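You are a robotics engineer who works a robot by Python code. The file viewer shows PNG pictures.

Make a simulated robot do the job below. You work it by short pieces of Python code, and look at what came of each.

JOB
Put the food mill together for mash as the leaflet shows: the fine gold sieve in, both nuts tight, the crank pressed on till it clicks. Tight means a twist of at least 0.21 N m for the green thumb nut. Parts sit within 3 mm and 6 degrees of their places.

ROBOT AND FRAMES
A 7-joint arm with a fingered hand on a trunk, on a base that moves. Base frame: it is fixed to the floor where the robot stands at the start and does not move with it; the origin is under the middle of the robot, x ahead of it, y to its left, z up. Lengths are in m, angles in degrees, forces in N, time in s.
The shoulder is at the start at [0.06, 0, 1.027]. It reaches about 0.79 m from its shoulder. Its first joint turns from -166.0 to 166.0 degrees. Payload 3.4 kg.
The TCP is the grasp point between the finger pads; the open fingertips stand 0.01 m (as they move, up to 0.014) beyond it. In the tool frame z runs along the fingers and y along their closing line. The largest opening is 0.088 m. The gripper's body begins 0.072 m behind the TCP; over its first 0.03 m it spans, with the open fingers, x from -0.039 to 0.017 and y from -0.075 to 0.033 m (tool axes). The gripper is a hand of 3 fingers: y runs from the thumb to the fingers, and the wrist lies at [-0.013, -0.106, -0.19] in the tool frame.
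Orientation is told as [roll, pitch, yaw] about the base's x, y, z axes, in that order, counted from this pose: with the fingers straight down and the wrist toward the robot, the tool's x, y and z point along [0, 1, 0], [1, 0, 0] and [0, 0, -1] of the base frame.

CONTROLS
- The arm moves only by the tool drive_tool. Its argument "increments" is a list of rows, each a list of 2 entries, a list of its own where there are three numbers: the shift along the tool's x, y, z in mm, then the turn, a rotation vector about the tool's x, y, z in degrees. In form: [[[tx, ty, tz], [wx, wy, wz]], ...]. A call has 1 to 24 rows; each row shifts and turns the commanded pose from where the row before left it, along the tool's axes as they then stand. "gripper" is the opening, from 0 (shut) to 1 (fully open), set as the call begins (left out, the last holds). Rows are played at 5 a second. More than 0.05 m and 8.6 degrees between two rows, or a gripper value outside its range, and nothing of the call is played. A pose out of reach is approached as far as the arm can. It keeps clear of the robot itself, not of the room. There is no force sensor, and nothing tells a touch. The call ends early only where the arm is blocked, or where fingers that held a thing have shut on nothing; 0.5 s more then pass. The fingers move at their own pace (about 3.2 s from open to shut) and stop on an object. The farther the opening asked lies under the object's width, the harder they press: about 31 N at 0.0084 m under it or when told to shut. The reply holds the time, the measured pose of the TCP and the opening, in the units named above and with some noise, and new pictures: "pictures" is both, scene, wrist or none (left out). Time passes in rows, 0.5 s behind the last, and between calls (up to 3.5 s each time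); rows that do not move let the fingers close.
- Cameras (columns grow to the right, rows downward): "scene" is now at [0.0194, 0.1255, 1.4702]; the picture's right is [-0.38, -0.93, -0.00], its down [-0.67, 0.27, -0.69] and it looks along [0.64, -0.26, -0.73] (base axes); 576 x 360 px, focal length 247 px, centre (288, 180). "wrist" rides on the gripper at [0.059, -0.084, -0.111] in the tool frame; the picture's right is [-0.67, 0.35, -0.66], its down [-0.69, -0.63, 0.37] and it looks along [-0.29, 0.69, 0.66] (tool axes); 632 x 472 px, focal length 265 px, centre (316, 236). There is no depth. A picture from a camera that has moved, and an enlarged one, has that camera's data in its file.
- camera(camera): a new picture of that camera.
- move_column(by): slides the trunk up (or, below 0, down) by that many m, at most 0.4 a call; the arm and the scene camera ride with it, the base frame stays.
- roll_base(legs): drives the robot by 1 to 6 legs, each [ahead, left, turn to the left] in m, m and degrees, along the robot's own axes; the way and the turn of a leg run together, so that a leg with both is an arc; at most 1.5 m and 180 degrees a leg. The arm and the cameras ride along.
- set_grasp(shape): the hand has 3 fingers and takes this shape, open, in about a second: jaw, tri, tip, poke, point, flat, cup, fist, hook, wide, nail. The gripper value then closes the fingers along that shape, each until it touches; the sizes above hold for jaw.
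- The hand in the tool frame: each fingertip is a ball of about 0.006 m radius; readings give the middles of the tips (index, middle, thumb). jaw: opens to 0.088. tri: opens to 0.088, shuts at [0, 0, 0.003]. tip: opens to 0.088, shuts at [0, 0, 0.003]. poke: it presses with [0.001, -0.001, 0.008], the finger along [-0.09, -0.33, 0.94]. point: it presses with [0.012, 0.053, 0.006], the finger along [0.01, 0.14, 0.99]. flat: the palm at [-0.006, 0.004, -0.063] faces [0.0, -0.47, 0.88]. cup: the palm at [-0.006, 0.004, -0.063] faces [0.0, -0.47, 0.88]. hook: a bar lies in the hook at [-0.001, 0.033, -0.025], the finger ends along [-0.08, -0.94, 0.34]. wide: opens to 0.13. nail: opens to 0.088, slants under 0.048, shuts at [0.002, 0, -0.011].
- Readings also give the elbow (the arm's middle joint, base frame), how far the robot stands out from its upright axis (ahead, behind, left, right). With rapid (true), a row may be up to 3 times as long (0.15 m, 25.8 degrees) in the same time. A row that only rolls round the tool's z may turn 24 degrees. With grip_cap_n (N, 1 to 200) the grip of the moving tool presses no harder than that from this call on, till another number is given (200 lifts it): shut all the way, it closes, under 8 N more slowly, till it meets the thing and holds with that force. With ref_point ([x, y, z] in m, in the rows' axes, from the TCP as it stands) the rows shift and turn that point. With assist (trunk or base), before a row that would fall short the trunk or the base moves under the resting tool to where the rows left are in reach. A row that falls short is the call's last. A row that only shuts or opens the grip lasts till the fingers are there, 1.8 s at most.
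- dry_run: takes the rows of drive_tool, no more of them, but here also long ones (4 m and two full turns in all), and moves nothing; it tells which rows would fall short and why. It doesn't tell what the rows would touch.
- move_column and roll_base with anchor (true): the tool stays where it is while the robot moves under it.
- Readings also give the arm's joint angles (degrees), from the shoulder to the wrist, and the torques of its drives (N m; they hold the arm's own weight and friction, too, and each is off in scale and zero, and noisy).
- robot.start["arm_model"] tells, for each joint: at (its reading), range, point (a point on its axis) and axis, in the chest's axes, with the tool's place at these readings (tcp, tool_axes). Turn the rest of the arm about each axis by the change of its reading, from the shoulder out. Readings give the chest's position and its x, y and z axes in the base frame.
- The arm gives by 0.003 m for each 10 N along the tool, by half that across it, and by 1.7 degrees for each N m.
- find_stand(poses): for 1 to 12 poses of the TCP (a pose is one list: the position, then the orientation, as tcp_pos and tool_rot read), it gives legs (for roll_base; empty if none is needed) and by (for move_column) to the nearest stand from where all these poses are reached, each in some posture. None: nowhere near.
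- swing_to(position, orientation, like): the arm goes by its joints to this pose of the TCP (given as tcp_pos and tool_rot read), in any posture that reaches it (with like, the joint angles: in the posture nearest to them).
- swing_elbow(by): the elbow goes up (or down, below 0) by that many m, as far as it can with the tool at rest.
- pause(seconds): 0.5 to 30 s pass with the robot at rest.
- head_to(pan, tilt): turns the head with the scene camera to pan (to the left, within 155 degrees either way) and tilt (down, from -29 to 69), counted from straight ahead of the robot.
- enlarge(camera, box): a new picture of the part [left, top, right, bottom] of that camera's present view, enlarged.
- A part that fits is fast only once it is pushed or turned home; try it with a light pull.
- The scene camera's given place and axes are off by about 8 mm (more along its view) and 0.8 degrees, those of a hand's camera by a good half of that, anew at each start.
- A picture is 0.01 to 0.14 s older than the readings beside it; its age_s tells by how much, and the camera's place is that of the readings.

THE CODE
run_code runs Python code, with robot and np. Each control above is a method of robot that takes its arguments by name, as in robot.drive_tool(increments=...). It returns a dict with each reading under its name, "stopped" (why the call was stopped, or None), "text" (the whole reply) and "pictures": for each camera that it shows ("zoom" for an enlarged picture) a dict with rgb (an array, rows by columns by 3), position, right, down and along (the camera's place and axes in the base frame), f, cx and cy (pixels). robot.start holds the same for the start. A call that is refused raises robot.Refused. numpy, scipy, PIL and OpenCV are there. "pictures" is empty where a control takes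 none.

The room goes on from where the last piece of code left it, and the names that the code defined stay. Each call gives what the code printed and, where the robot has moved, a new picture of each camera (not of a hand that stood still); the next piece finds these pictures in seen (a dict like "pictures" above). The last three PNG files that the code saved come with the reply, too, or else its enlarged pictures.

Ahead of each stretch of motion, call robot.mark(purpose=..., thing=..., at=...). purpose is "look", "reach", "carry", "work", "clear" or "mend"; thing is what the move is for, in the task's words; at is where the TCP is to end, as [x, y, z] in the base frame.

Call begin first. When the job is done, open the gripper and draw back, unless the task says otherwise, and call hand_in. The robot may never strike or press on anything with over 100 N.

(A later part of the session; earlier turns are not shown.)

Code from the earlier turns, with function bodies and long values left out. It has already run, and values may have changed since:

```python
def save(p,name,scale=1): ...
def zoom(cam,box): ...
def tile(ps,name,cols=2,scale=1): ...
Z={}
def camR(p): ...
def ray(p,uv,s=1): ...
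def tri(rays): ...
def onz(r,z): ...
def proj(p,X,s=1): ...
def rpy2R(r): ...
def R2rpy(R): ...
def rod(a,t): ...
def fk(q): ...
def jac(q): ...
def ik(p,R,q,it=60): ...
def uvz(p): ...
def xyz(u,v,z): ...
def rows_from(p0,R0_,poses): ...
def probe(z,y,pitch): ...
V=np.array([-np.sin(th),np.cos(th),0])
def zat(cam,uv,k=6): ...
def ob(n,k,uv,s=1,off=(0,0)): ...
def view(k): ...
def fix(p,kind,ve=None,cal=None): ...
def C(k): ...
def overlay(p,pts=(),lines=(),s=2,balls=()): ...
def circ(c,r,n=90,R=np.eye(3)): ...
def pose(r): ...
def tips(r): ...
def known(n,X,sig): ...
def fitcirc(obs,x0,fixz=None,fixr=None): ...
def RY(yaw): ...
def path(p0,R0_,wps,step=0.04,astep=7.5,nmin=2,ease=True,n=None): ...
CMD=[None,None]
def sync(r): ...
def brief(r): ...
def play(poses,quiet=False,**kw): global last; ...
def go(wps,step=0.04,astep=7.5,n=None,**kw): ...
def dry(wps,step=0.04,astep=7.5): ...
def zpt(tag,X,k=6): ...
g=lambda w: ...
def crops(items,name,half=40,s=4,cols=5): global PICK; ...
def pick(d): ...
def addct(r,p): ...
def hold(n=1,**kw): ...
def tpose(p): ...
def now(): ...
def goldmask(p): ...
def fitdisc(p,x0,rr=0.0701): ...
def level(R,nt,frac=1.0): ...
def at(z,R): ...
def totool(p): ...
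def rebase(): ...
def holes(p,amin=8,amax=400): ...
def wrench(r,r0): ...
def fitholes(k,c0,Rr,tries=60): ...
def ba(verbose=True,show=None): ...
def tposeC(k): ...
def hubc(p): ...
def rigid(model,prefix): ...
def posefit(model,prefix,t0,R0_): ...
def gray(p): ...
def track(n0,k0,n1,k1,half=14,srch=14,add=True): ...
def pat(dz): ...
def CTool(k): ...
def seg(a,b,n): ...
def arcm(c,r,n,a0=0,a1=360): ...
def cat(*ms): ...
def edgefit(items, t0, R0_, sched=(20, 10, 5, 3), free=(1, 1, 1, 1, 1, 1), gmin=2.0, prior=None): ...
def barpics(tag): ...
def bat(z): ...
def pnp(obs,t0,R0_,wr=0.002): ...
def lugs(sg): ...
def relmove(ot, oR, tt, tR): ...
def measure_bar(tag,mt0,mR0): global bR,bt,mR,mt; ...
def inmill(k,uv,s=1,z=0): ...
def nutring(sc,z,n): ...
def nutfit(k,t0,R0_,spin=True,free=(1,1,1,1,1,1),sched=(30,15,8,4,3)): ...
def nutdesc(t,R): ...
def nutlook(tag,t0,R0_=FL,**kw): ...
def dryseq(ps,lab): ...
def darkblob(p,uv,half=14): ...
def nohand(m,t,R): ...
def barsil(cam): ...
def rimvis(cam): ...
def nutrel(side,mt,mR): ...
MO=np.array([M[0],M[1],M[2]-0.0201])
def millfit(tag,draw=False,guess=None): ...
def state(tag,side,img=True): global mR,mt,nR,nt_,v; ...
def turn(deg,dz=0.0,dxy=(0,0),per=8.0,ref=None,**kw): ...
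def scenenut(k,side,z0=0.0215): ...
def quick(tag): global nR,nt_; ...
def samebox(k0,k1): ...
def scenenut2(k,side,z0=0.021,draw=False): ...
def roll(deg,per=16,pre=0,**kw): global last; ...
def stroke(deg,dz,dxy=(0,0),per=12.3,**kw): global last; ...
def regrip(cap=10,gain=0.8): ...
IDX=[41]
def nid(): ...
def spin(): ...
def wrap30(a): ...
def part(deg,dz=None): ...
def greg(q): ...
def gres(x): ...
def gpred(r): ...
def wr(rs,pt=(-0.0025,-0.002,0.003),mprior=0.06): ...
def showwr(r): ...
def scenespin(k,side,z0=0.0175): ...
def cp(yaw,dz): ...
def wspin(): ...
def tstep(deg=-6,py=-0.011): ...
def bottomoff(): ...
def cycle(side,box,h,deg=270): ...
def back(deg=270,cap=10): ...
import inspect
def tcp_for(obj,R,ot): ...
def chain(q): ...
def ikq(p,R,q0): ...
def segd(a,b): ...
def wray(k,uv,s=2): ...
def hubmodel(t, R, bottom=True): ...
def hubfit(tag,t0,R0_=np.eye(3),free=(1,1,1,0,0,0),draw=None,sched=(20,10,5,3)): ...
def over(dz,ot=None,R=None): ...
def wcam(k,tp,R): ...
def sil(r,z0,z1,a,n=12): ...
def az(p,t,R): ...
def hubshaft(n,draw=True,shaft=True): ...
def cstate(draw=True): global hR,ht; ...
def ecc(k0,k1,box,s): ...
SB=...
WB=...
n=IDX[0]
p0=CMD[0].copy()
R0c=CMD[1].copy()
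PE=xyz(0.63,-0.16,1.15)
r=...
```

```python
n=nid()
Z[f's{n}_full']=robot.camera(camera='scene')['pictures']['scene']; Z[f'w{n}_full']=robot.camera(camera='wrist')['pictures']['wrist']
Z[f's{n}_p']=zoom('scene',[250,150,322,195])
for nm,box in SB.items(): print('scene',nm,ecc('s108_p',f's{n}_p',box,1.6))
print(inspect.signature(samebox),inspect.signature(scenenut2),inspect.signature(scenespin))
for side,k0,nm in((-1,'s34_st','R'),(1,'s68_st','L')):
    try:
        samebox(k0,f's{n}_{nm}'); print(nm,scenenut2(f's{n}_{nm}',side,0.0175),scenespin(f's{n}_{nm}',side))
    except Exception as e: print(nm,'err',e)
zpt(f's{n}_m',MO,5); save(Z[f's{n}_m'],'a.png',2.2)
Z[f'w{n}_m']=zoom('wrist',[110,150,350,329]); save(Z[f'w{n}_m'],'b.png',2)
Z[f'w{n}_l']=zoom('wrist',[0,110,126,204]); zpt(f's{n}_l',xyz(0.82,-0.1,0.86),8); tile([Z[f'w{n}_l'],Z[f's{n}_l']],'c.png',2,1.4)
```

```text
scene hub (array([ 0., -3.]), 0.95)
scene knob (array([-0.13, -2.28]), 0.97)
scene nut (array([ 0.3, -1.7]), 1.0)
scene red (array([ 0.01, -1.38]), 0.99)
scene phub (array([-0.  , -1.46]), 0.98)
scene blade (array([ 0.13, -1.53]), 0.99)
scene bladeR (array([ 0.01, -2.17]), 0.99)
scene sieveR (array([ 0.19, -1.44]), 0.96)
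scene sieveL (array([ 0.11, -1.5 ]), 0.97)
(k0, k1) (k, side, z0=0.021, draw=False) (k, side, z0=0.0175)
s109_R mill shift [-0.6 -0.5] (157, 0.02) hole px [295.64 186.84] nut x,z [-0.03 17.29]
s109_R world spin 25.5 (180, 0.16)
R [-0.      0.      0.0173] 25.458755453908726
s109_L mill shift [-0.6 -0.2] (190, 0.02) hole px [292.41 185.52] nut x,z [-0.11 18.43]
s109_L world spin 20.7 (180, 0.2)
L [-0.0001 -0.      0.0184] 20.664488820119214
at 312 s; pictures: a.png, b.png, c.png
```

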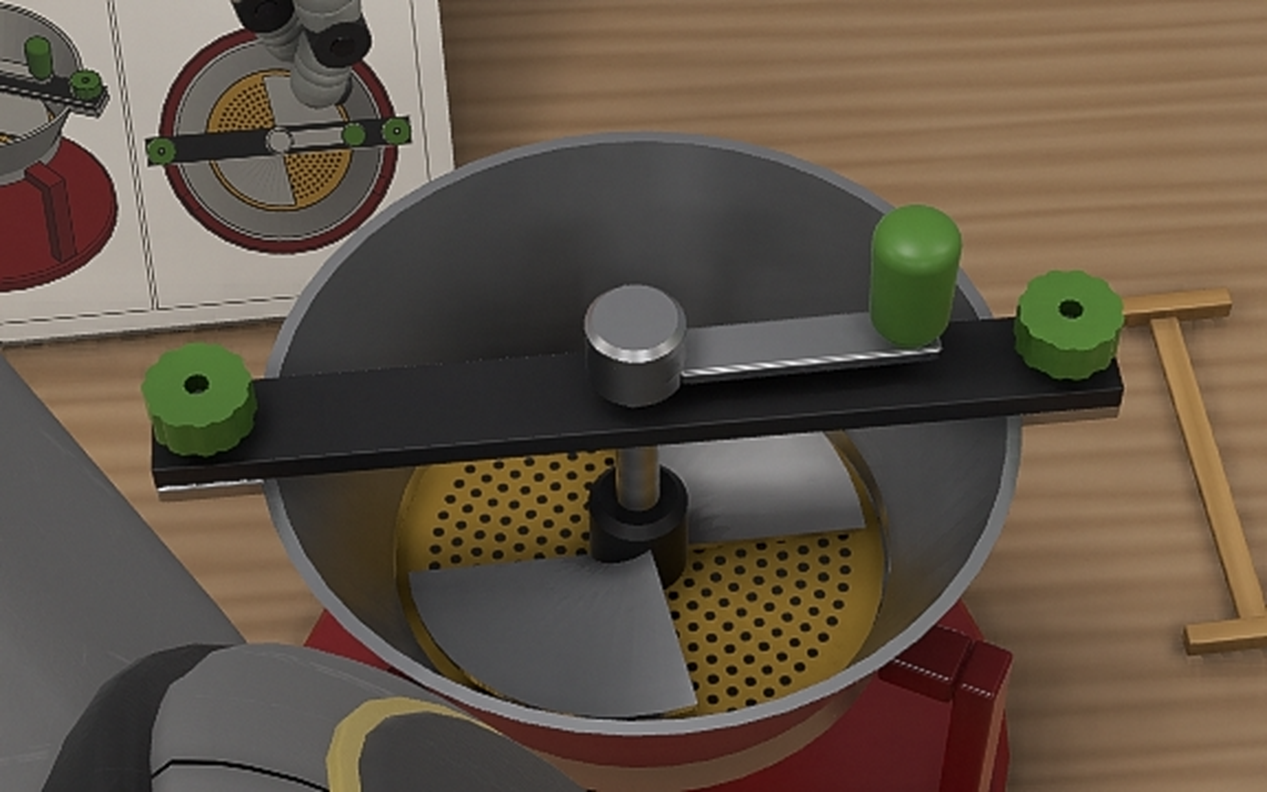

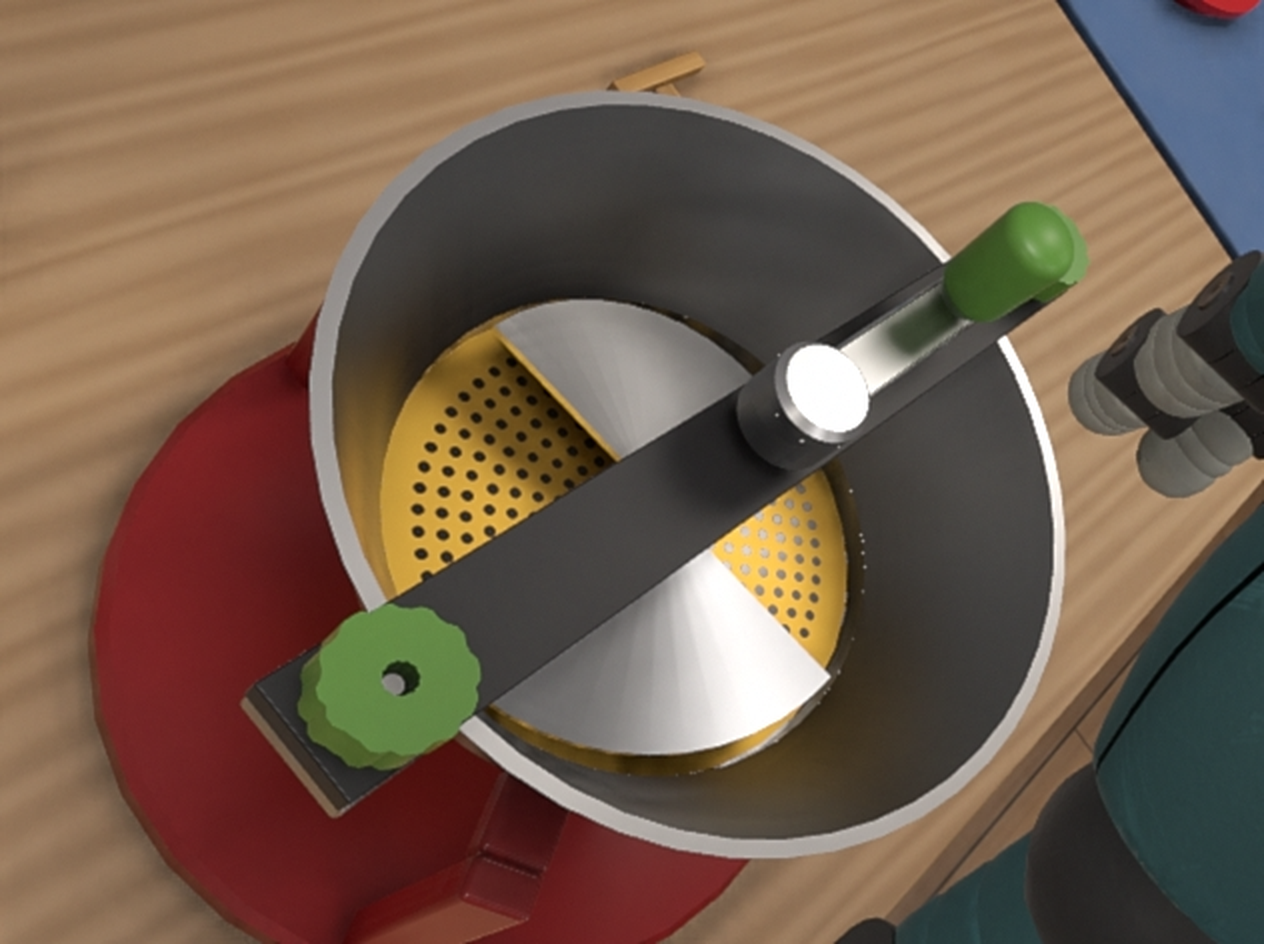

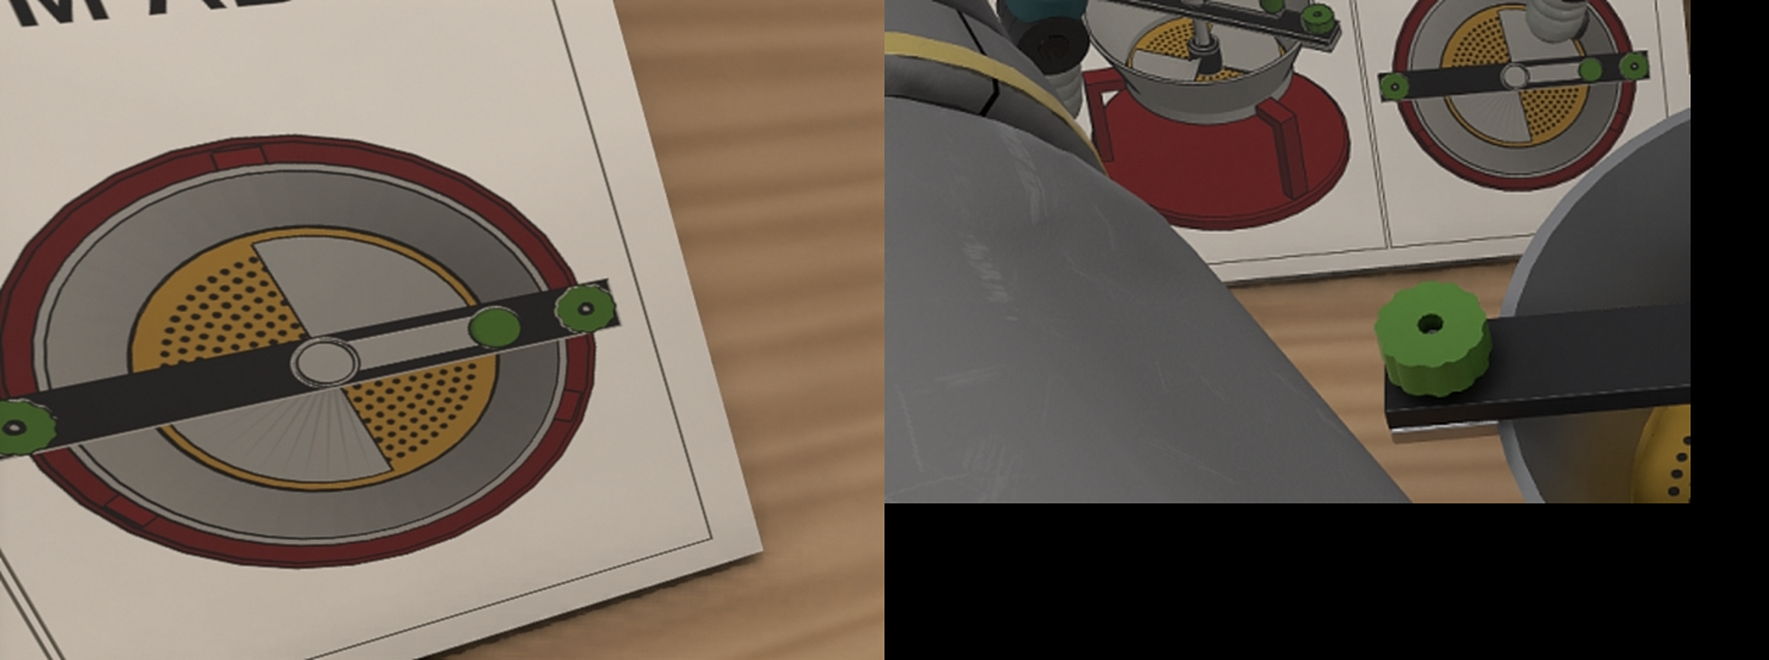

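Request:
hand_in()

```text
Handed in.
```

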